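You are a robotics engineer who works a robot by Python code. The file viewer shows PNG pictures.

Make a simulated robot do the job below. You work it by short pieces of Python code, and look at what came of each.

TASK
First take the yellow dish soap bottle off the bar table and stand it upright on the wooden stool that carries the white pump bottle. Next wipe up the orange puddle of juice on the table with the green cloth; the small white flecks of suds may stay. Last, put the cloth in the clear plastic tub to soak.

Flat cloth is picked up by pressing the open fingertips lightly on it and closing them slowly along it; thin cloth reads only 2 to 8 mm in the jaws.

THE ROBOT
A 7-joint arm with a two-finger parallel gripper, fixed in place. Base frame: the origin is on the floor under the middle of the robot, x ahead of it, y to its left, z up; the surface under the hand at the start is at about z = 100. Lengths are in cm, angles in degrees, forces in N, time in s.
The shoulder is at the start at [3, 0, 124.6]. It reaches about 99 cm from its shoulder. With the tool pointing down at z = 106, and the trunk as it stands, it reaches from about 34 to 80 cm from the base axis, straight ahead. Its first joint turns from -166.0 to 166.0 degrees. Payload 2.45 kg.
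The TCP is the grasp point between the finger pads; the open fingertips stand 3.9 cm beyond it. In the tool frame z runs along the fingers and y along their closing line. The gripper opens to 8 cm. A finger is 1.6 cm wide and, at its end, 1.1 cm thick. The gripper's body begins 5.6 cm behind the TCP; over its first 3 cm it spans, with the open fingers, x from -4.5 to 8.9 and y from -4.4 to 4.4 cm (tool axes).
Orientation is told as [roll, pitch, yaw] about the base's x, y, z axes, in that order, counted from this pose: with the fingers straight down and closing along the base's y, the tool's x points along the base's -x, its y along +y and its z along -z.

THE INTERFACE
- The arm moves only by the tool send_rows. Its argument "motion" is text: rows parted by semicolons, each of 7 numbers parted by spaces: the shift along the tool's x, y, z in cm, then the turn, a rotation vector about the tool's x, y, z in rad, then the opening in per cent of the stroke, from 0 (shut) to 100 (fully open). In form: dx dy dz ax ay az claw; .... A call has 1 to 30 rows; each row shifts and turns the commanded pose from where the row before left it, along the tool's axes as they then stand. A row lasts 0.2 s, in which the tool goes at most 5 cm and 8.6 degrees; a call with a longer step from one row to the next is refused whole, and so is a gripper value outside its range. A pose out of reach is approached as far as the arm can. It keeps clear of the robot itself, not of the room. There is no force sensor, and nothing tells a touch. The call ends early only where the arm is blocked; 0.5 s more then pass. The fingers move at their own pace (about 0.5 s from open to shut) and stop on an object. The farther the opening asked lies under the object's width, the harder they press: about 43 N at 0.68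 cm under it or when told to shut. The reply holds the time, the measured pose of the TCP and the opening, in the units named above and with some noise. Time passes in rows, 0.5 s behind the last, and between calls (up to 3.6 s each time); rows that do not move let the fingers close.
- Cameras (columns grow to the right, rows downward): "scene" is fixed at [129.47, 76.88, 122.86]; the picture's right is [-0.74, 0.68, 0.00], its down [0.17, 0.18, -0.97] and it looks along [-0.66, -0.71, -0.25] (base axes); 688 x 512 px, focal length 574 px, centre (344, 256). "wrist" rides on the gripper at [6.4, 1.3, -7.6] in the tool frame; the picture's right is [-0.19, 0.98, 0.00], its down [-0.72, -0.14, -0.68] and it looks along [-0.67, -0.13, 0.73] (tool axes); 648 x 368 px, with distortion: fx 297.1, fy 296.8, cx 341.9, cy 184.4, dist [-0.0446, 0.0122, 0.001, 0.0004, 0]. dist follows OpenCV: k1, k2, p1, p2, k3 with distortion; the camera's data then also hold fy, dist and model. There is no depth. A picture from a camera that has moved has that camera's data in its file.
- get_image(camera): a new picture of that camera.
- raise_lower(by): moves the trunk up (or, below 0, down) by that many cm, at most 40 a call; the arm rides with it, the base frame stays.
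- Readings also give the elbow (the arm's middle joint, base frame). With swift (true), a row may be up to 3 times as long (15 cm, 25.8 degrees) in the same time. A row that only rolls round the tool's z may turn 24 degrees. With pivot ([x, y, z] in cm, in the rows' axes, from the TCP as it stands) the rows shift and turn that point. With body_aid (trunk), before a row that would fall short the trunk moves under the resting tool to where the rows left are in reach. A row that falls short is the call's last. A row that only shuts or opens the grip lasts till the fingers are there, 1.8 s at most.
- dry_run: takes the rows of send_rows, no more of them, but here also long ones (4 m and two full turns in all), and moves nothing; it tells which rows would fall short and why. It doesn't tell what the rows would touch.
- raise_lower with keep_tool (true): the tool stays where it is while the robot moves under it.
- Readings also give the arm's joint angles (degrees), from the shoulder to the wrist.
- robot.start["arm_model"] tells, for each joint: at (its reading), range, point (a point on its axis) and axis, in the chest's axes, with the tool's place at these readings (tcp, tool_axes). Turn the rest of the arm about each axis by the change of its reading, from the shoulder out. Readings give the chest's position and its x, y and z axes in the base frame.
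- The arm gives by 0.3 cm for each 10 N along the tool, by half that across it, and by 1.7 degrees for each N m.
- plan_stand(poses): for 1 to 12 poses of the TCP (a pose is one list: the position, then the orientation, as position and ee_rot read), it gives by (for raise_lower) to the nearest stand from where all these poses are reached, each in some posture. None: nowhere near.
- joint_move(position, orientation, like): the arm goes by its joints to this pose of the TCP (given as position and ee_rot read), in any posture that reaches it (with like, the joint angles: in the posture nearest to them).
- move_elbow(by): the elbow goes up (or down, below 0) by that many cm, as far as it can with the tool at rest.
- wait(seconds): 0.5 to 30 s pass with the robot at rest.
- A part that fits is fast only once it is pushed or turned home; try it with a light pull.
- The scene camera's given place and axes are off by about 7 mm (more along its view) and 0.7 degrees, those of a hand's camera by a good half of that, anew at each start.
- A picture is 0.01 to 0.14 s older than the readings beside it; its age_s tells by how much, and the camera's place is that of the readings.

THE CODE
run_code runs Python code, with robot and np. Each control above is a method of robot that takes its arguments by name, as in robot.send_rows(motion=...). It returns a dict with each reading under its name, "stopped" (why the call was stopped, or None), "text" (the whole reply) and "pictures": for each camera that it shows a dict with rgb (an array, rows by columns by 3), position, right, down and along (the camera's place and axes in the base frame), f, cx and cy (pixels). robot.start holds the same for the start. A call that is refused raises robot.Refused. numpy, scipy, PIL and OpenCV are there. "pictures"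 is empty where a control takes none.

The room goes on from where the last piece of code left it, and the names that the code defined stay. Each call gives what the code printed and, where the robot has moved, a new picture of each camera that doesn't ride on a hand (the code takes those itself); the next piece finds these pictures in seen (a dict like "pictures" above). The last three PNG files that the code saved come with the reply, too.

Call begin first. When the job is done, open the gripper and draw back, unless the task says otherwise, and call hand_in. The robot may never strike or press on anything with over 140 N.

Request:
begin()

```text
The code runs in /workdir/runs/start0.
clock: 0.0
position: [6.4, -50.42, 134.2]
ee_rot: [0.1, 0.0, 0.0]
grip_width: 7.99
joint angles: [81.3, 14.3, -6.0, 94.7, 1.5, 71.1, -87.6]
elbow: [4.75, -13.78, 163.13]
trunk travel left (down, up): [-27.5, 26.5]
chest position: [0.01, 0.02, 124.67]
chest axes: [[1.0, 0.0003, -0.0002], [-0.0003, 1.0, 0.0001], [0.0002, -0.0001, 1.0]]
at 0 s; pictures: scene
```

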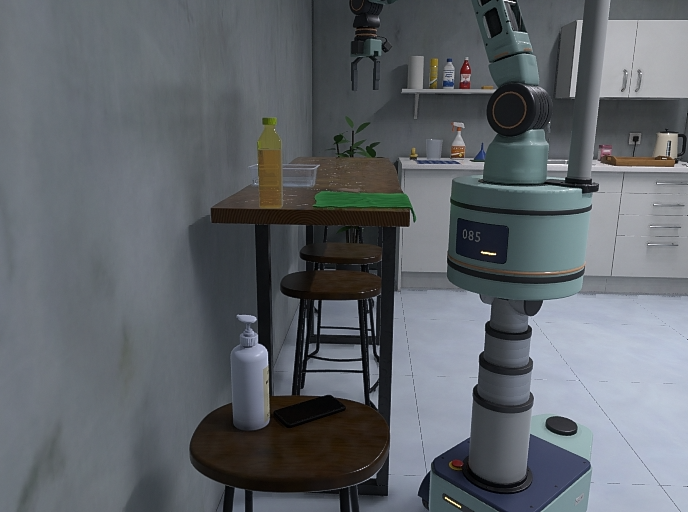

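```python
from PIL import Image
import json
print({k:(v if k!='pictures' else None) for k,v in robot.start.items()})
r=robot.get_image(camera='wrist')
p=r['pictures']['wrist']
print({k:v for k,v in p.items() if k!='rgb'})
Image.fromarray(p['rgb']).resize((1296,736),Image.LANCZOS).save('w0.png')
s=robot.start['pictures']['scene']
print({k:v for k,v in s.items() if k!='rgb'})
Image.fromarray(s['rgb']).resize((1376,1024),Image.LANCZOS).save('s0.png')
```

```text
{'stopped': None, 'text': 'clock: 0.0\nposition: [6.4, -50.42, 134.2]\nee_rot: [0.1, 0.0, 0.0]\ngrip_width: 7.99\njoint angles: [81.3, 14.3, -6.0, 94.7, 1.5, 71.1, -87.6]\nelbow: [4.75, -13.78, 163.13]\ntrunk travel left (down, up): [-27.5, 26.5]\nchest position: [0.01, 0.02, 124.67]\nchest axes: [[1.0, 0.0003, -0.0002], [-0.0003, 1.0, 0.0001], [0.0002, -0.0001, 1.0]]', 'clock': 0.0, 'position': [6.4, -50.42, 134.2], 'ee_rot': [0.1, 0.0, 0.0], 'grip_width': 7.99, 'joint angles': [81.3, 14.3, -6.0, 94.7, 1.5, 71.1, -87.6], 'elbow': [4.75, -13.78, 163.13], 'trunk travel left (down, up)': [-27.5, 26.5], 'chest position': [0.01, 0.02, 124.67], 'chest axes': [[1.0, 0.0003, -0.0002], [-0.0003, 1.0, 0.0001], [0.0002, -0.0001, 1.0]], 'pictures': None, 'arm_model': {'at': [81.3, 14.29, -5.97, 94.74, 1.55, 71.07, -87.6], 'range': [[-164.0, 164.0], [-84.0, 118.0], [-147.0, 147.0], [2.0, 147.0], [-164.0, 164.0], [-115.0, 115.0], [-172.0, 172.0]], 'point': [[2.98, 0.01, -17.29], [2.98, 0.01, 0.03], [3.43, -2.95, 11.82], [4.65, -13.71, 38.36], [5.29, -26.31, 38.21], [6.3, -50.37, 29.95], [6.3, -50.37, 22.95]], 'axis': [[0.0002, -0.0001, -1.0], [0.9885, 0.1513, 0.0002], [0.0372, -0.2439, 0.9691], [0.9984, 0.0508, -0.0255], [0.0398, -0.945, -0.3246], [0.9991, 0.042, 0.0], [0.0, 0.0001, -1.0]], 'slides': [False, False, False, False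, False, False, False], 'tcp': [6.3, -50.36, 9.59], 'tool_axes': [[-1.0, -0.0002, 0.0], [-0.0002, 1.0, 0.0001], [0.0, 0.0001, -1.0]]}}
{'position': array([ 5.0000e-02, -4.9090e+01,  1.4182e+02]), 'right': array([ 1.928e-01,  9.812e-01, -3.000e-04]), 'down': array([ 0.7194, -0.1412,  0.6801]), 'along': array([ 0.6673, -0.1313, -0.7331]), 'f': 297.1, 'cx': 341.9, 'cy': 184.4, 'fy': 296.8, 'dist': array([-0.0446,  0.0122,  0.001 ,  0.0004,  0.    ]), 'model': 'radial', 'age_s': 0.035}
{'position': array([129.47,  76.88, 122.86]), 'right': array([-0.7364,  0.6766,  0.    ]), 'down': array([ 0.1694,  0.1844, -0.9681]), 'along': array([-0.655 , -0.7129, -0.2504]), 'f': 573.8, 'cx': 344.0, 'cy': 256.0, 'age_s': 0.085}
at 0 s; pictures: w0.png, s0.png
```

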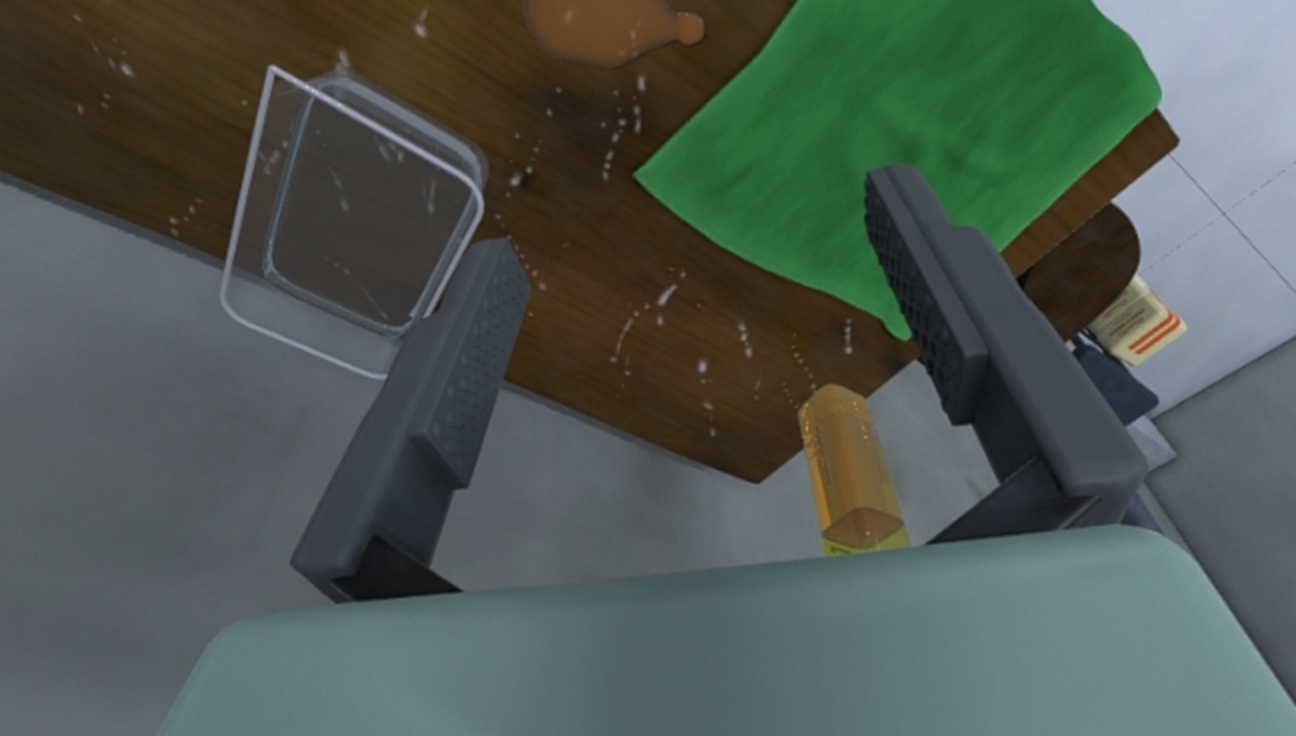

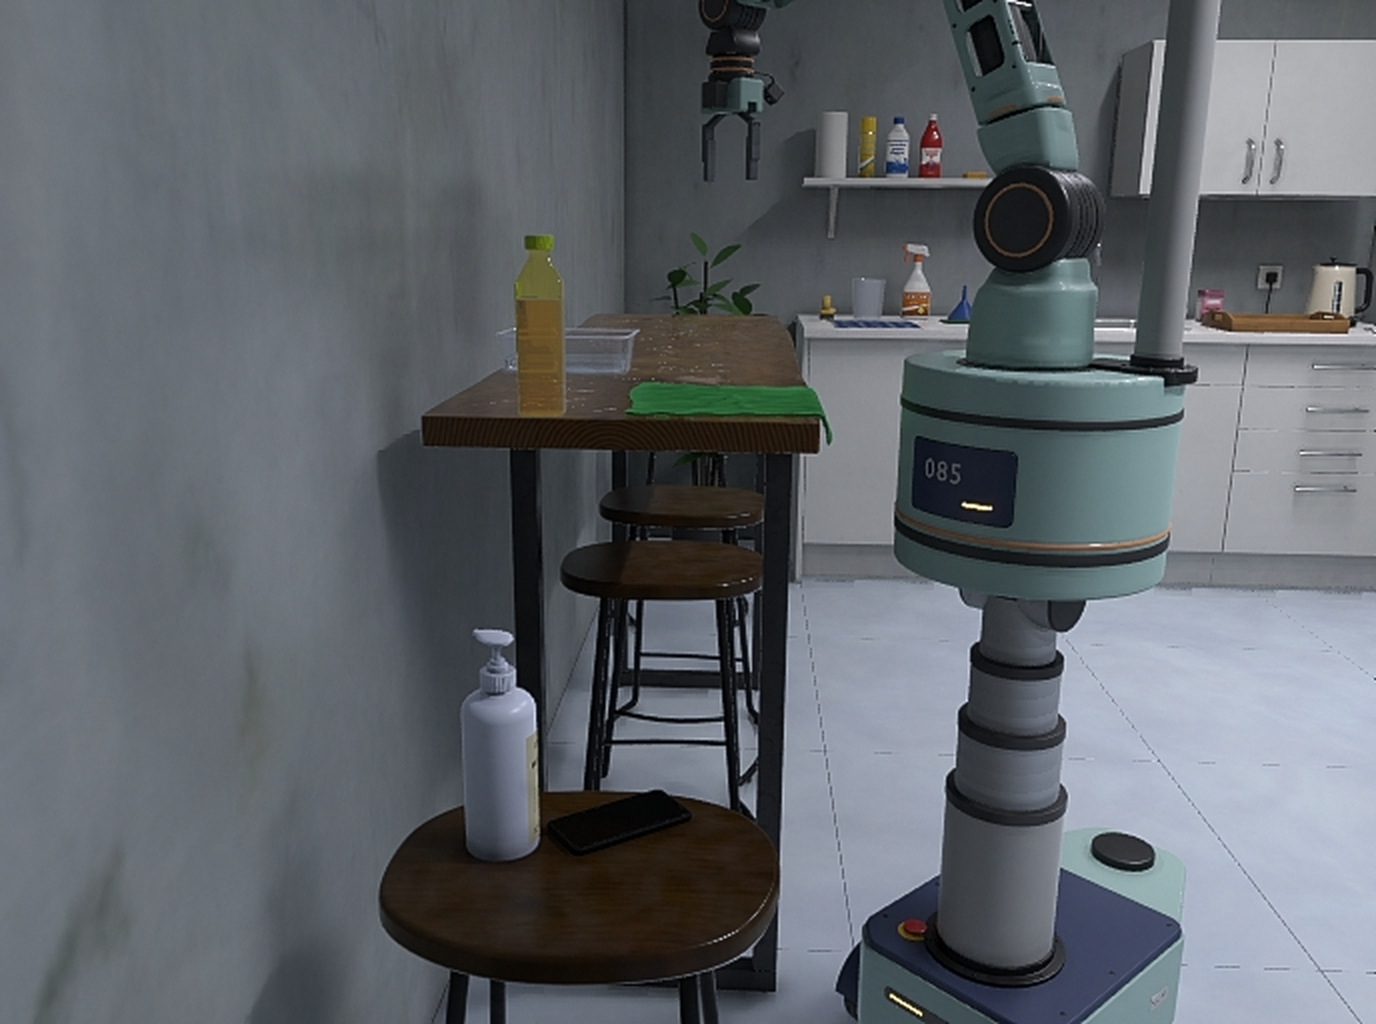

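```python
import cv2
from scipy.spatial.transform import Rotation as Rot
np.set_printoptions(precision=2,suppress=True,linewidth=150)
R0=np.diag([-1.,1,-1])
def e2R(e): return Rot.from_euler('xyz',e,degrees=True).as_matrix()@R0
def R2e(R): return Rot.from_matrix(R@R0.T).as_euler('xyz',degrees=True)
def ray(p,u,v):
    if 'dist' in p:
        K=np.array([[p['f'],0,p['cx']],[0,p['fy'],p['cy']],[0,0,1]])
        x,y=cv2.undistortPoints(np.array([[[u,v]]],float),K,np.array(p['dist']))[0,0]
    else:
        x=(u-p['cx'])/p['f']; y=(v-p['cy'])/p['f']
    d=np.array(p['right'])*x+np.array(p['down'])*y+np.array(p['along'])
    return np.array(p['position'],float),d/np.linalg.norm(d)
def onz(p,u,v,z):
    o,d=ray(p,u,v); return o+d*(z-o[2])/d[2]
def proj(p,X):
    X=np.atleast_2d(np.array(X,float))-p['position']
    c=np.stack([X@p['right'],X@p['down'],X@p['along']],1)
    if 'dist' in p:
        K=np.array([[p['f'],0,p['cx']],[0,p['fy'],p['cy']],[0,0,1]])
        return cv2.projectPoints(c,np.zeros(3),np.zeros(3),K,np.array(p['dist']))[0][:,0]
    return np.stack([p['cx']+p['f']*c[:,0]/c[:,2],p['cy']+p['f']*c[:,1]/c[:,2]],1)
def tri(*obs):
    A=np.zeros((3,3));b=np.zeros(3);rs=[]
    for p,u,v in obs:
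        o,d=ray(p,u,v);M=np.eye(3)-np.outer(d,d);A+=M;b+=M@o;rs.append((o,M))
    X=np.linalg.solve(A,b)
    return X,[round(float(np.linalg.norm(M@(X-o))),2) for o,M in rs]
W0=p;S0=s
print('table corner wall',tri((W0,760/2,483/2),(S0,422/2,416/2)))
print('table corner room',tri((W0,1179/2,142/2),(S0,819/2,423/2)))
print('cloth corner',tri((W0,906/2,339/2),(S0,627/2,412/2)))
print('bottle base',tri((W0,835/2,412/2),(S0,541/2,412/2)))
for n,(u,v) in dict(c1=(760,483),c2=(1179,142),e=(0,175),cl1=(636,176),cl2=(906,339),cl3=(1160,100),pud=(600,20),tub1=(320,85),tub2=(268,270),tub3=(405,330),tub4=(480,175)).items():
    print(n,onz(W0,u/2,v/2,100))
for z in (65,70,75,80):
    print(z,[onz(S0,u/2,v/2,z) for u,v in [(380,880),(780,870),(580,965),(580,792),(503,845),(620,820)]])
```

```text
table corner wall (array([ 58.  , -51.05,  98.99]), [0.75, 0.75])
table corner room (array([ 23.74, -15.13,  98.05]), [0.5, 0.5])
cloth corner (array([ 38.3 , -35.  ,  99.06]), [0.9, 0.9])
bottle base (array([ 46.61, -41.9 ,  99.35]), [0.96, 0.96])
c1 [ 57.75 -51.34 100.  ]
c2 [ 22.96 -17.06 100.  ]
e [   8.26 -103.74  100.  ]
cl1 [ 18.29 -56.3  100.  ]
cl2 [ 38.37 -35.75 100.  ]
cl3 [ 19.53 -19.44 100.  ]
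pud [  7.74 -55.98 100.  ]
tub1 [  7.62 -75.68 100.  ]
tub2 [ 20.08 -88.95 100.  ]
tub3 [ 28.44 -80.65 100.  ]
tub4 [ 15.9  -67.65 100.  ]
65 [array([87.89, -9.3 , 65.  ]), array([60.22, 13.92, 65.  ]), array([82.01, 12.5 , 65.  ]), array([ 64.74, -10.11,  65.  ]), array([76.42, -6.81, 65.  ]), array([65.3, -2.9, 65. ])]
70 [array([91.48, -1.85, 70.  ]), array([66.2 , 19.36, 70.  ]), array([86.11, 18.07, 70.  ]), array([70.34, -2.59, 70.  ]), array([81.01,  0.43, 70.  ]), array([70.84,  4.  , 70.  ])]
75 [array([95.08,  5.59, 75.  ]), array([72.18, 24.8 , 75.  ]), array([90.21, 23.63, 75.  ]), array([75.93,  4.93, 75.  ]), array([85.59,  7.66, 75.  ]), array([76.39, 10.89, 75.  ])]
80 [array([98.67, 13.04, 80.  ]), array([78.17, 30.24, 80.  ]), array([94.32, 29.19, 80.  ]), array([81.52, 12.44, 80.  ]), array([90.17, 14.89, 80.  ]), array([81.93, 17.78, 80.  ])]
at 0 s; pictures: none, as the robot has not moved
```

```python
state={'pos':np.array(robot.start['position']),'R':e2R(robot.start['ee_rot']),'claw':100}
def upd(r):
    state['pos']=np.array(r['position']);state['R']=e2R(r['ee_rot']);state['last']=r
def show(r):
    print('pos',r['position'],'rot',r['ee_rot'],'grip',r['grip_width'],'q',r['joint angles'],'elbow',r['elbow'],'chest z',r['chest position'][2],'stopped',r['stopped'])
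def mkrows(wps,step=4.0,ang=7.0,p0=None,Rs=None,claw=None):
    p=state['pos'].copy() if p0 is None else np.array(p0,float); R=state['R'].copy() if Rs is None else Rs
    c=state['claw'] if claw is None else claw
    rows=[]
    for w in wps:
        P=np.array(w[0],float); Rt=R if (len(w)<2 or w[1] is None) else (np.array(w[1]) if np.shape(w[1])==(3,3) else e2R(w[1]))
        rv=Rot.from_matrix(R.T@Rt).as_rotvec()
        n=int(max(1,np.ceil(np.linalg.norm(P-p)/step),np.ceil(np.degrees(np.linalg.norm(rv))/ang)))
        dp=(P-p)/n; dR=Rot.from_rotvec(rv/n).as_matrix()
        for i in range(n):
            d=R.T@dp
            rows.append(list(d)+list(rv/n)+[c]); R=R@dR
        p=P
    return rows
def fmt(rows): return '; '.join(' '.join('%.4f'%v for v in r) for r in rows)
def send(rows,quiet=False,**kw):
    for i in range(0,len(rows),30):
        r=robot.send_rows(motion=fmt(rows[i:i+30]),**kw); upd(r)
        if r['stopped']: print(r['text']); break
    if not quiet: show(r)
    return r
def go(*wps,step=4.0,ang=7.0,**kw): return send(mkrows(wps,step,ang),**kw)
def dry(*wps):
    r=robot.dry_run(motion=fmt(mkrows(wps,1000,170)));print(r['text']);return r
def grip(c,n=1):
    state['claw']=c
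    return send([[0,0,0,0,0,0,c]]*n)
def snap(name,cam='wrist',k=2):
    p=robot.get_image(camera=cam)['pictures'][cam]
    im=Image.fromarray(p['rgb']); im.resize((im.width*k,im.height*k),Image.LANCZOS).save(name+'.png'); return p
def crop(p,name,x0,y0,x1,y1,k=6,gain=1):
    a=np.clip(p['rgb'].astype(float)*gain,0,255).astype(np.uint8)
    im=Image.fromarray(a).crop((x0,y0,x1,y1)); im.resize((im.width*k,im.height*k),Image.BICUBIC).save(name+'.png')
def Rt(az,tilt,roll=0):
    # az: heading of fingers; tilt: 0 = straight down, 90 = horizontal outward
    return Rot.from_euler('z',az,degrees=True).as_matrix()@Rot.from_euler('y',-tilt,degrees=True).as_matrix()@R0@Rot.from_euler('z',roll,degrees=True).as_matrix()
for z in (113,114,115): print([onz(W0,u/2,v/2,z) for u,v in [(822,530),(865,507),(903,520),(862,548)]])
dry(([22,-42,136],Rt(-20,-15)))
```

```text
[array([ 47.86, -45.96, 113.  ]), array([ 44.97, -42.24, 113.  ]), array([ 47.68, -38.92, 113.  ]), array([ 51.72, -42.41, 113.  ])]
[array([ 46.2 , -46.07, 114.  ]), array([ 43.41, -42.47, 114.  ]), array([ 46.03, -39.27, 114.  ]), array([ 49.93, -42.64, 114.  ])]
[array([ 44.54, -46.18, 115.  ]), array([ 41.85, -42.71, 115.  ]), array([ 44.38, -39.62, 115.  ]), array([ 48.13, -42.87, 115.  ])]
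every row is in reach
at 0 s; pictures: scene
```

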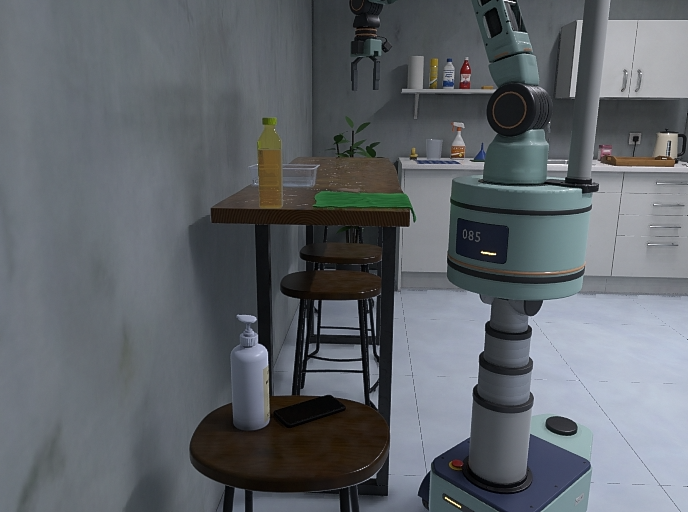

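```python
go(([22,-38,136],Rt(-25,-15)))
W1=snap('w1')
```

```text
pos [22.04, -38.06, 135.88] rot [-0.2, 15.2, -25.0] grip 7.99 q [58.9, 8.7, -0.5, 100.3, -8.6, 83.6, -32.3] elbow [7.99, -8.68, 164.08] chest z 124.67 stopped None
at 2 s; pictures: scene, w1.png
```

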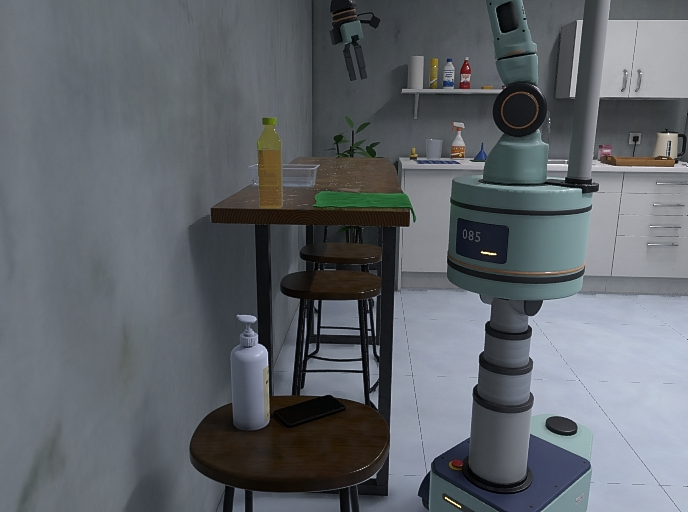

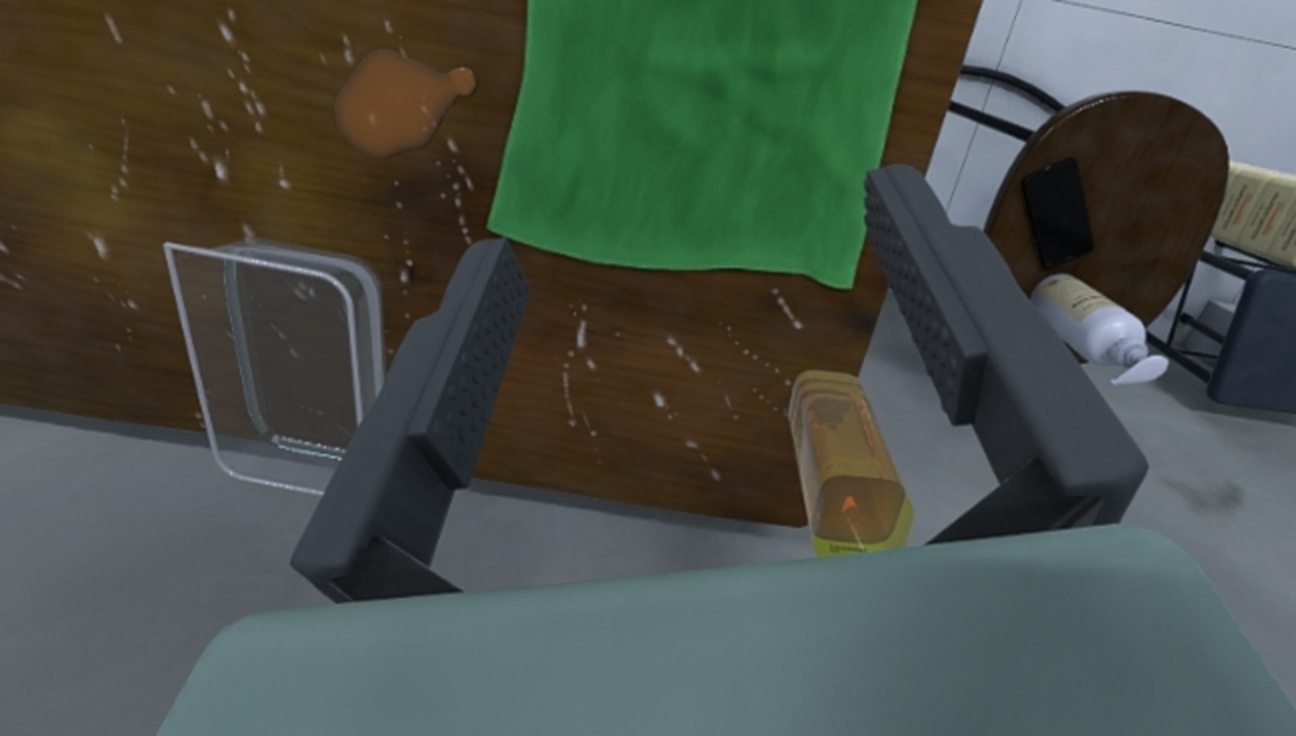

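```python
print(tri((W0,636/2,176/2),(W1,488/2,230/2)))
print(tri((W0,906/2,339/2),(W1,852/2,288/2)))
print(tri((W0,689/2,28/2),(W1,461/2,81/2)))
print(tri((W0,703/2,367/2),(W1,659/2,400/2)))
print(tri((W0,760/2,483/2),(W1,803/2,527/2)))
print('tub rim',tri((W0,272/2,67/2),(W1,167/2,244/2)))
print('pump top',tri((S0,494/2,634/2),(W1,1152/2,366/2)))
print('phone',tri((S0,619/2,820/2),(W1,1058/2,213/2)))
go(([38,-32,138],Rt(-35,-22)))
W2=snap('w2')
```

```text
(array([ 18.22, -56.31, 100.26]), [0.07, 0.07])
(array([ 38.58, -35.69,  99.78]), [0.01, 0.01])
(array([  9.33, -50.6 ,  99.83]), [0.01, 0.01])
(array([ 38.27, -54.71,  99.93]), [0.04, 0.04])
(array([ 57.81, -51.43, 100.08]), [0.13, 0.13])
tub rim (array([  5.06, -74.07, 105.85]), [0.03, 0.03])
pump top (array([ 72.9 , -12.36,  83.85]), [0.05, 0.05])
phone (array([61.51, -7.8 , 61.51]), [0.01, 0.01])
pos [37.73, -31.88, 138.49] rot [0.2, 21.7, -35.1] grip 7.99 q [44.6, 19.6, 4.4, 82.8, -3.2, 99.3, -5.0] elbow [15.58, -11.79, 161.37] chest z 124.74 stopped None
at 3 s; pictures: scene, w2.png
```

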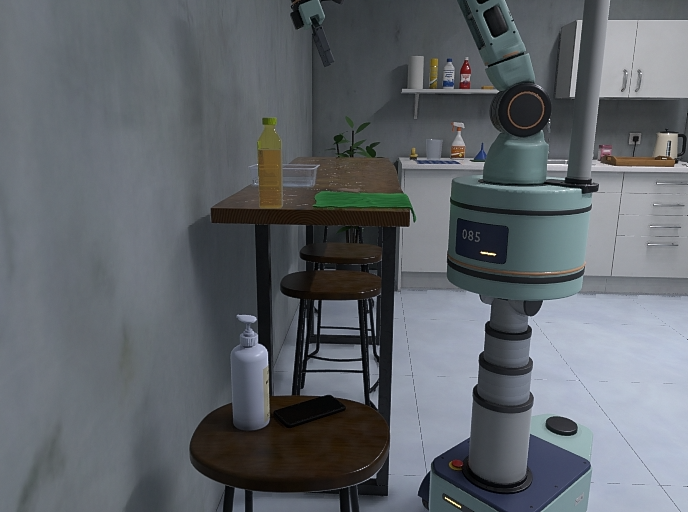

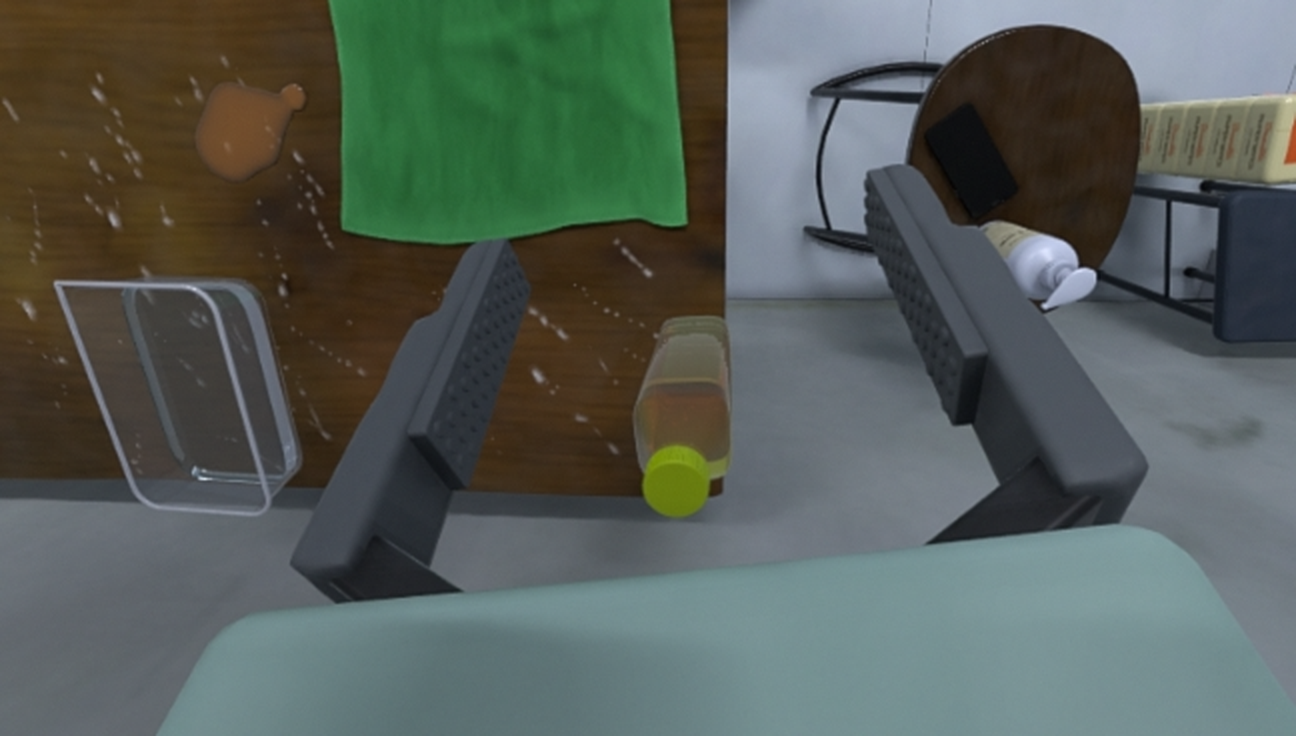

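```python
print('cap',tri((S0,539/2,236/2),(W2,676/2,486/2)))
crop(W2,'c2',300,145,385,270,k=7,gain=1.4)
for z in (121,122):print(onz(W2,676/2,486/2,z),onz(W2,643/2,486/2,z),onz(W2,709/2,486/2,z))
print('base front',onz(W2,662/2,319/2,100.3),onz(W2,727/2,318/2,100.3))
print('base front',onz(W1,797/2,372/2,100.3),onz(W1,858/2,376/2,100.3))
go(([52,-8,134],Rt(-10,-10)),([58,0,112],Rt(0,-15)))
W3=snap('w3')
```

```text
cap (array([ 45.8 , -42.31, 120.89]), [0.94, 0.94])
[ 46.59 -42.98 121.  ] [ 45.39 -44.27 121.  ] [ 47.79 -41.7  121.  ]
[ 46.2  -42.46 122.  ] [ 45.04 -43.71 122.  ] [ 47.35 -41.23 122.  ]
base front [ 42.5  -42.84 100.3 ] [ 46.24 -38.89 100.3 ]
base front [ 42.42 -43.1  100.3 ] [ 45.63 -39.04 100.3 ]
pos [58.08, -0.19, 111.91] rot [0.1, 15.0, 0.1] grip 7.99 q [13.7, 42.1, 20.0, 90.2, -13.5, 65.5, 10.5] elbow [32.51, -5.92, 152.27] chest z 124.71 stopped None
at 7 s; pictures: scene, c2.png, w3.png
```

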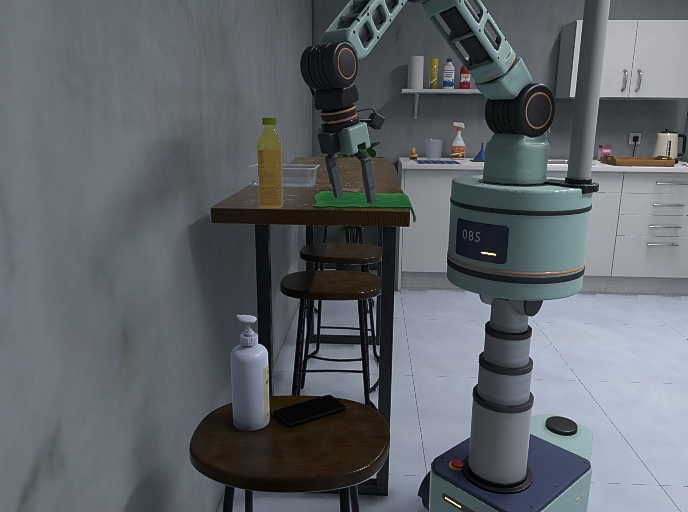

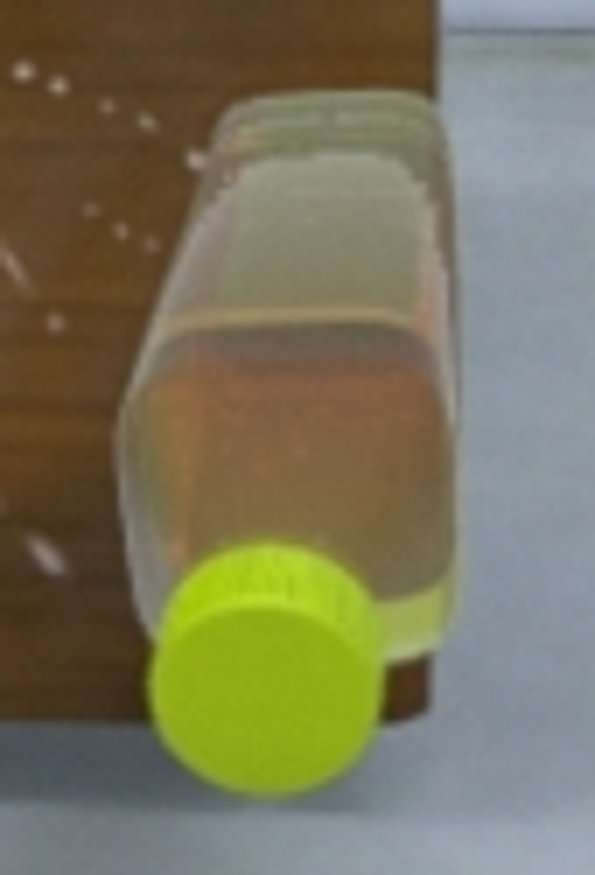

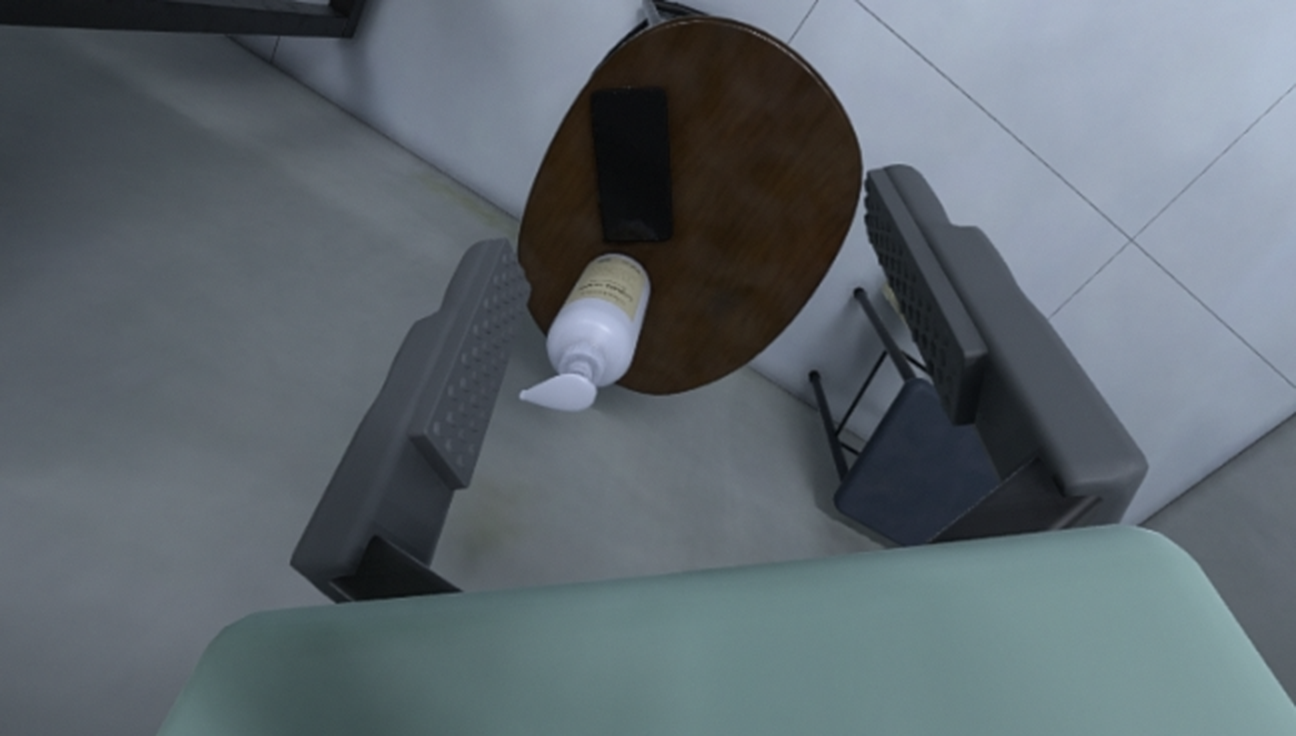

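```python
for a,b in [((591,92),(923,137)),((665,88),(972,102)),((673,239),(1019,188)),((604,241),(973,220))]:
    print(tri((W3,a[0]/2,a[1]/2),(W2,b[0]/2,b[1]/2)))
go(([57,8,96],Rt(-5,-5)))
W4=snap('w4')
crop(W3,'c3',250,0,440,215,k=5,gain=2.2)
```

```text
(array([ 54.74, -10.53,  61.32]), [0.03, 0.03])
(array([55.61, -3.62, 62.24]), [0.08, 0.08])
(array([69.24, -5.58, 61.94]), [0.34, 0.34])
(array([ 68.29, -12.56,  62.02]), [0.24, 0.24])
pos [56.95, 8.32, 95.99] rot [-0.2, 5.3, -5.0] grip 7.99 q [1.6, 52.6, 13.6, 98.4, -16.8, 36.3, 26.5] elbow [37.47, -0.04, 146.22] chest z 124.6 stopped None
at 8 s; pictures: scene, w4.png, c3.png
```

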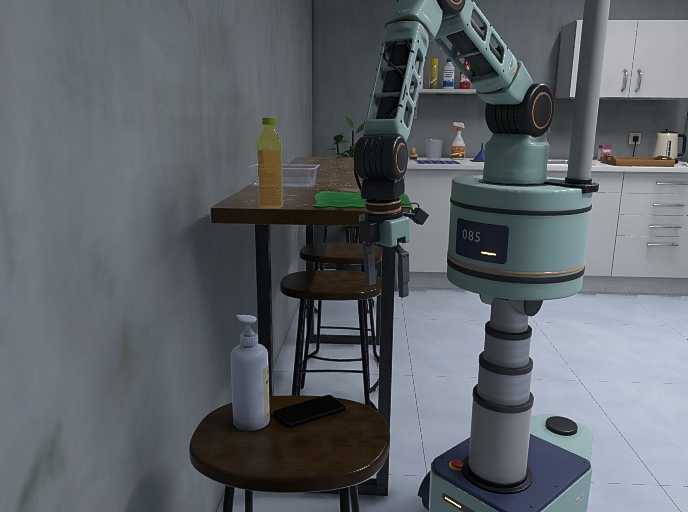

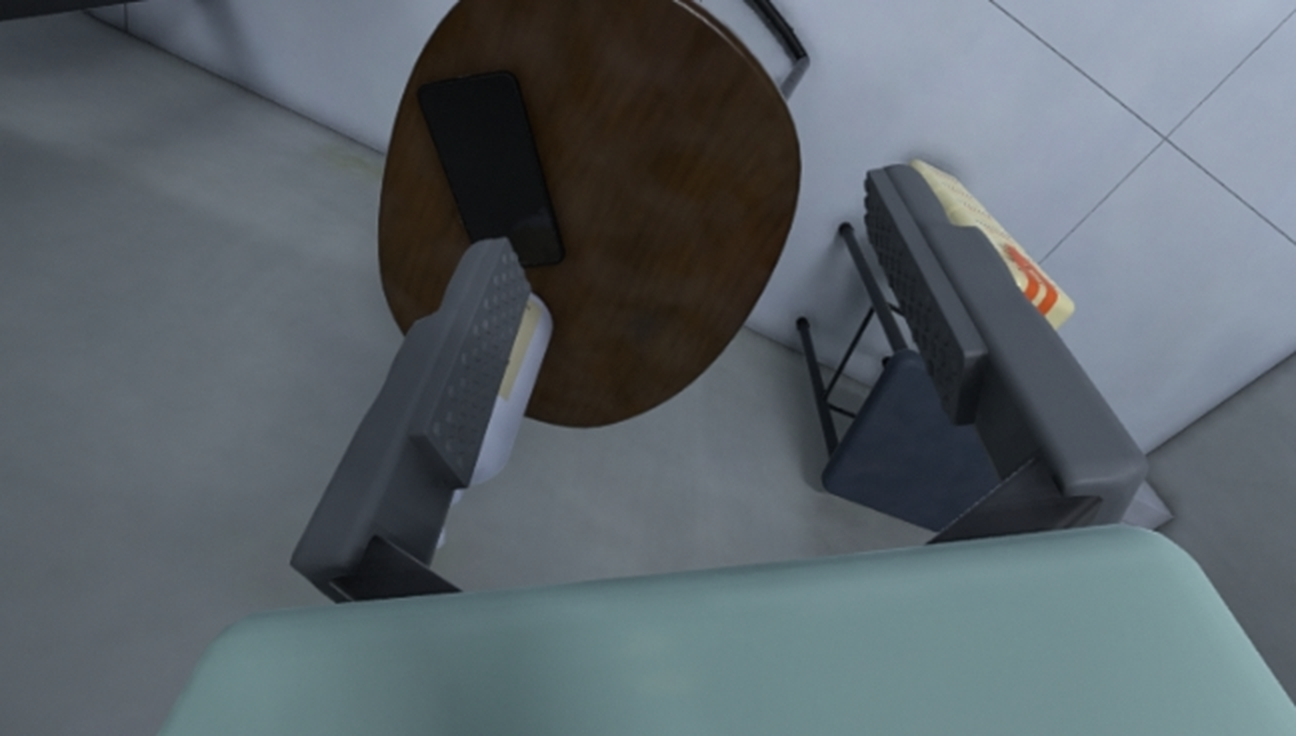

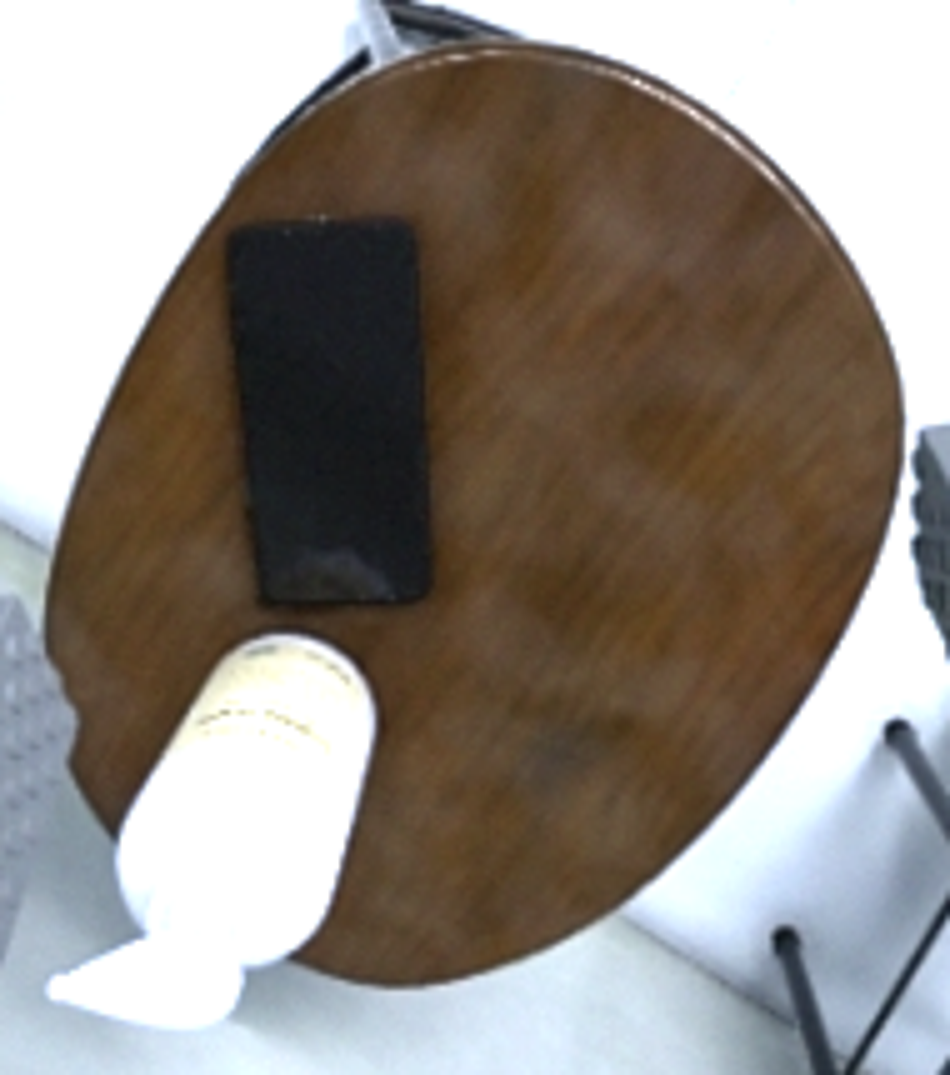

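```python
def ortho(p,x0,x1,y0,y1,z,res=0.1):
    xs=np.arange(x0,x1,res);ys=np.arange(y1,y0,-res)
    X,Y=np.meshgrid(xs,ys)
    P=np.stack([X.ravel(),Y.ravel(),np.full(X.size,z)],1)-p['position']
    c=np.stack([P@p['right'],P@p['down'],P@p['along']],1)
    x=c[:,0]/c[:,2];y=c[:,1]/c[:,2]
    if 'dist' in p:
        k1,k2,p1,p2,k3=p['dist'];r2=x*x+y*y;f=1+k1*r2+k2*r2*r2
        x,y=x*f+2*p1*x*y+p2*(r2+2*x*x),y*f+p1*(r2+2*y*y)+2*p2*x*y
    u=(p['cx']+p['f']*x).reshape(X.shape).astype(np.float32);v=(p['cy']+p.get('fy',p['f'])*y).reshape(X.shape).astype(np.float32)
    return cv2.remap(p['rgb'],u,v,cv2.INTER_CUBIC)
def gridimg(im,x0,x1,y0,y1,res=0.1,st=5,gain=1.):
    im=np.ascontiguousarray(np.clip(im*float(gain),0,255).astype(np.uint8))
    for x in np.arange(np.ceil(x0/st)*st,x1,st):
        u=int(round((x-x0)/res));cv2.putText(im,'%d'%x,(u+2,12),0,0.4,(255,255,0),1)
        for y in np.arange(np.ceil(y0/st)*st,y1,st):
            v=int(round((y1-y)/res));cv2.drawMarker(im,(u,v),(255,255,0),0,5)
    for y in np.arange(np.ceil(y0/st)*st,y1,st):
        cv2.putText(im,'%d'%y,(2,int((y1-y)/res)-2),0,0.4,(255,255,0),1)
    return im
def hp(a):
    a=a.astype(np.float32).mean(2);return cv2.GaussianBlur(a,(0,0),2)-cv2.GaussianBlur(a,(0,0),14)
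for z in np.arange(59,63.6,.5):
    o=[hp(ortho(p,58,78,-2,10,z)) for p in (W2,W3,W4)]
    print(z,[round(float(np.corrcoef(o[i].ravel(),o[j].ravel())[0,1]),2) for i,j in((0,1),(0,2),(1,2))])
print(tri((W3,591/2,91/2),(W4,416/2,88/2)),tri((W3,666/2,87/2),(W4,515/2,69/2)),tri((W3,673/2,240/2),(W4,566/2,263/2)))
Image.fromarray(np.hstack([gridimg(ortho(p,45,95,-25,25,61),45,95,-25,25,gain=2) for p in (W2,W3,W4)])).save('o.png')
```

```text
59.0 [0.49, 0.41, 0.97]
59.5 [0.7, 0.66, 0.98]
60.0 [0.85, 0.83, 0.99]
60.5 [0.93, 0.91, 0.99]
61.0 [0.91, 0.89, 0.99]
61.5 [0.83, 0.79, 0.99]
62.0 [0.7, 0.67, 0.99]
62.5 [0.56, 0.52, 0.99]
63.0 [0.43, 0.39, 0.98]
63.5 [0.32, 0.3, 0.97]
(array([ 54.73, -10.35,  62.1 ]), [0.06, 0.06]) (array([55.67, -3.6 , 61.53]), [0.03, 0.03]) (array([69.61, -5.65, 62.28]), [0.02, 0.02])
at 8 s; pictures: o.png
```

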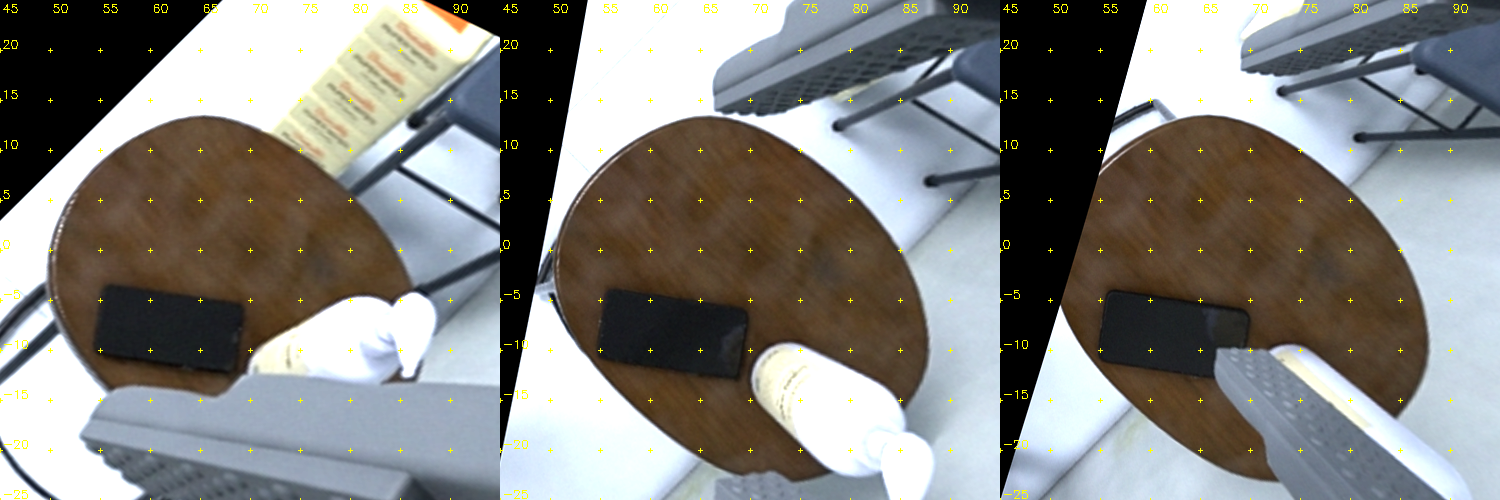

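```python
ims=[gridimg(ortho(p,38,54,-50,-34,z,0.04),38,54,-50,-34,0.04,2,gain=1.5) for p,z in ((W0,114),(W1,114),(W2,114))]
ims2=[gridimg(ortho(p,38,54,-50,-34,z,0.04),38,54,-50,-34,0.04,2,gain=1.5) for p,z in ((W0,100.2),(W1,100.2),(W2,100.2))]
Image.fromarray(np.vstack([np.hstack(ims),np.hstack(ims2)])).save('o.png')
# pad extent in tool frame
def intool(p,u,v,y):
    o,d=ray(p,u,v);R=state['R'];o=R.T@(o-state['pos']);d=R.T@d
    return o+d*(y-o[1])/d[1]
for u,v in[(510,238),(531,285),(467,487),(425,435)]:print(intool(W4,u/2,v/2,-4))
for u,v in[(866,175),(953,422),(966,360)]:print(intool(W4,u/2,v/2,4))
print(robot.plan_stand(poses=[[46.3,-42.6,112]+list(R2e(Rt(-42,70))),[38,-35,116]+list(R2e(Rt(-42,70)))])['text'])
print(robot.plan_stand(poses=[[66,3.5,73]+list(R2e(Rt(5,70))),[55,2.5,77]+list(R2e(Rt(5,70)))])['text'])
```

```text
[ 0.23 -4.    4.75]
[-1.14 -4.    4.76]
[-1.18 -4.   -1.31]
[ 0.3  -4.   -1.36]
[0.59 4.   4.  ]
[-0.6   4.   -1.68]
[ 0.72  4.   -1.76]
by: 0.0
by: 0.0
at 8 s; pictures: scene, o.png
```

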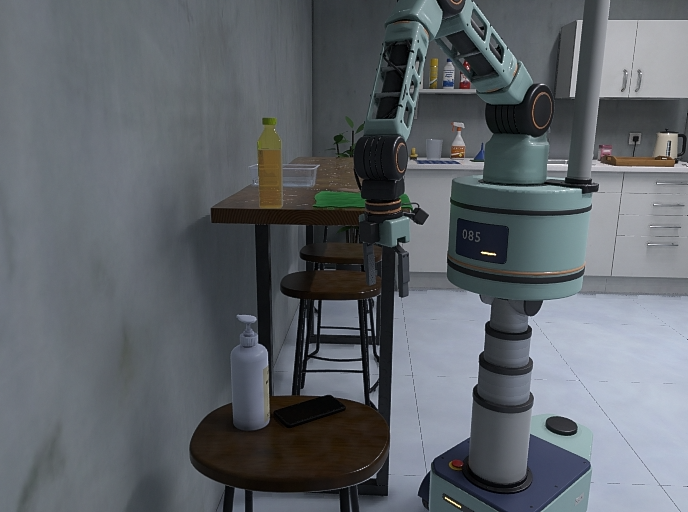

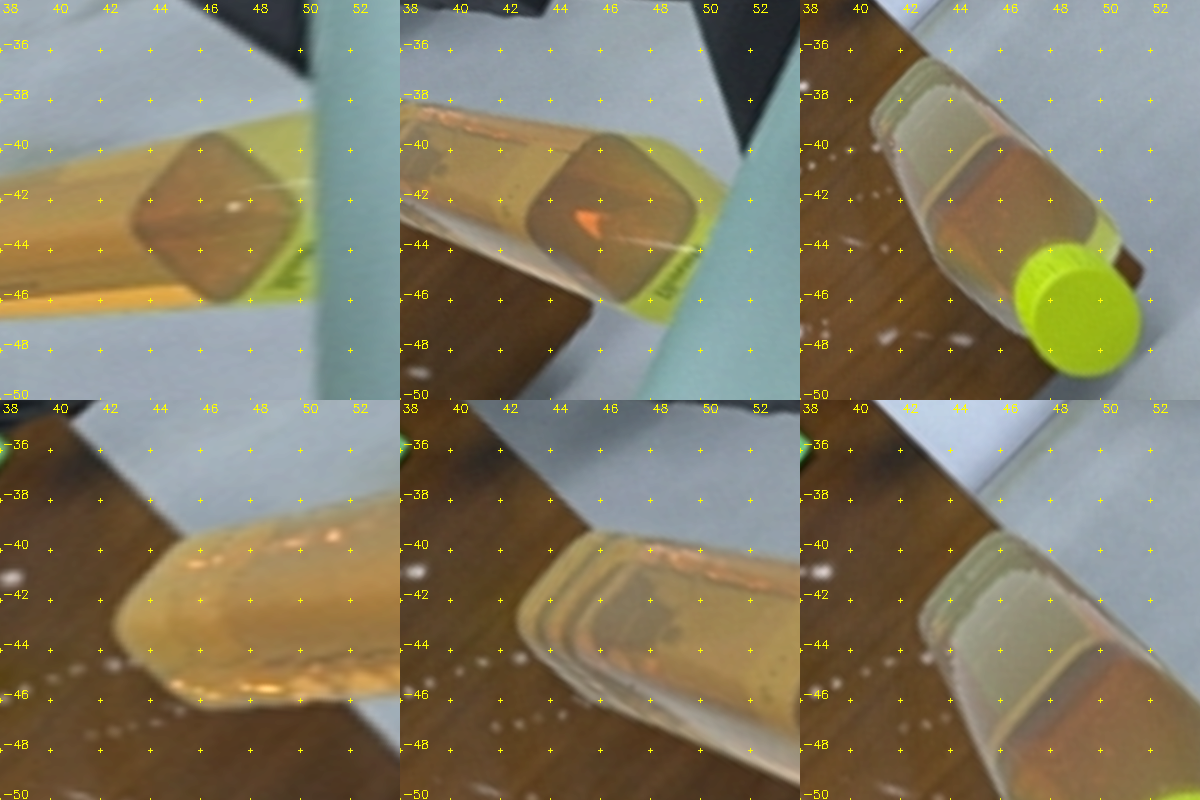

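```python
Rg=Rt(-41,70); hd=np.array([np.cos(np.radians(-41)),np.sin(np.radians(-41)),0])
B=np.array([46.3,-42.7,112.])
wps=[([57,5,120],Rt(0,30)),([48,-20,128],Rt(-23,65)),(B-11*hd+[0,0,12],Rg),(B-11*hd+[0,0,3],Rg)]
r=dry(*wps)
if 'every row' in r['text']:
    go(*wps)
    W5=snap('w5')
```

```text
every row is in reach
pos [37.86, -35.46, 114.68] rot [0.8, -70.2, -41.6] grip 7.99 q [0.6, 43.2, -53.2, 145.5, -14.7, -70.8, 36.0] elbow [32.37, -3.34, 152.46] chest z 124.49 stopped None
at 14 s; pictures: scene, w5.png
```

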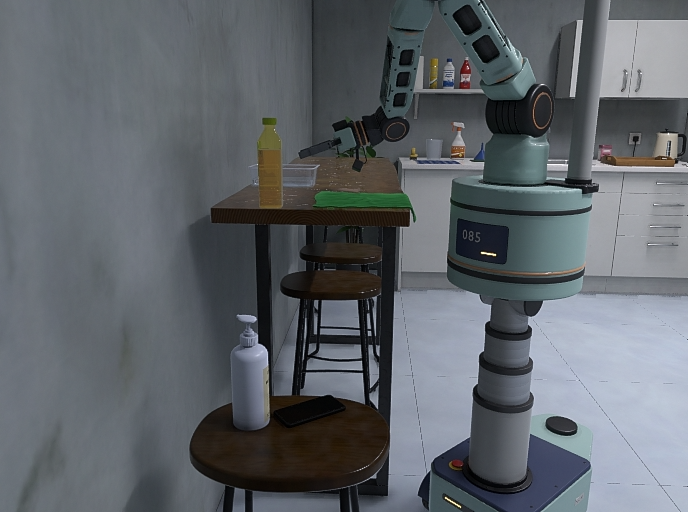

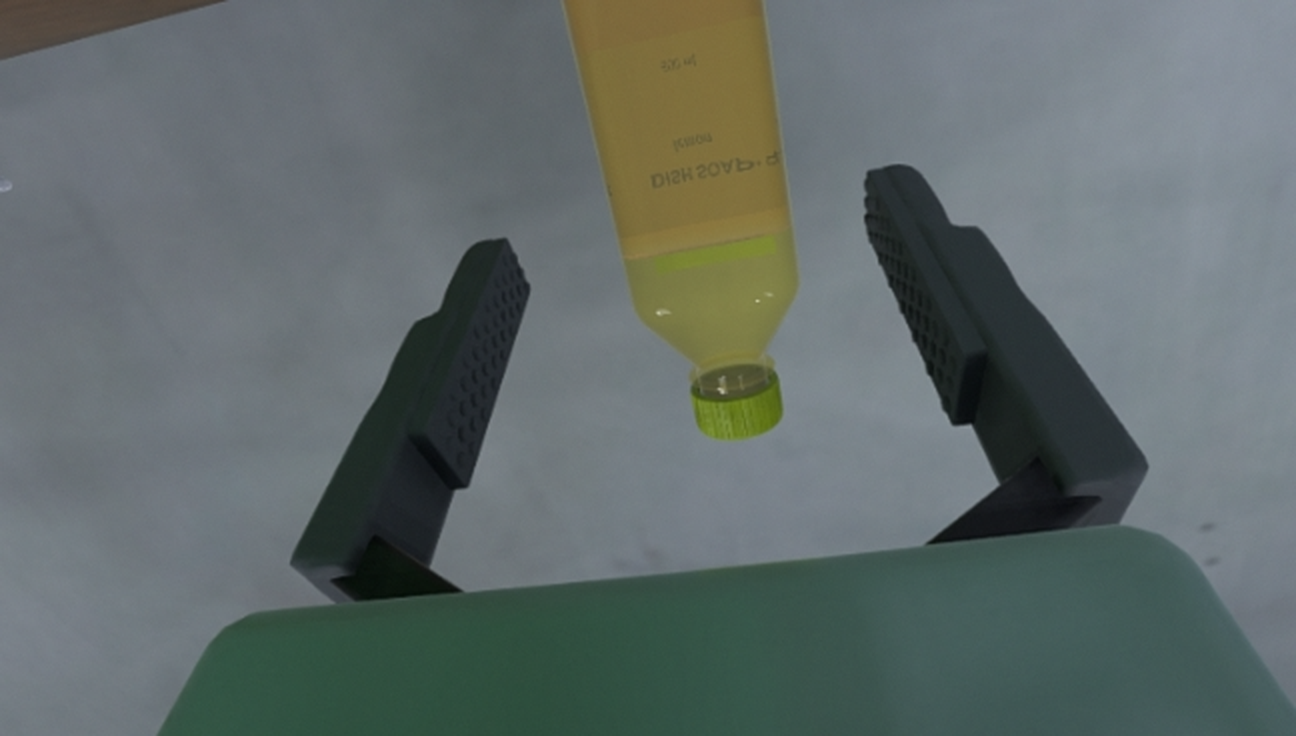

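```python
sd=np.array([-hd[1],hd[0],0])
def onplane(p,u,v,P0,n):
    o,d=ray(p,u,v);return o+d*((P0-o)@n)/(d@n)
for u,v in[(563,0),(765,0),(624,260),(794,232),(636,310),(799,285)]:
    X=onplane(W5,u/2,v/2,B-2.2*hd,hd);print(round((X-B)@sd,2),round(X[2],2))
for u,v in[(695,420),(783,408)]:
    X=onplane(W5,u/2,v/2,B,hd);print('cap',round((X-B)@sd,2),round(X[2],2))
go((B-6.5*hd+[0,0,0.5],Rg),step=1.5)
W6=snap('w6')
```

```text
-2.51 107.56
2.79 108.64
-2.48 114.81
2.79 114.87
-2.47 116.48
2.75 116.53
cap -1.63 121.88
cap 1.78 121.89
pos [41.46, -38.58, 112.57] rot [-0.8, -69.8, -40.3] grip 7.99 q [3.0, 48.5, -50.4, 137.4, -13.0, -67.3, 38.3] elbow [34.82, -4.52, 149.61] chest z 124.53 stopped None
at 16 s; pictures: scene, w6.png
```

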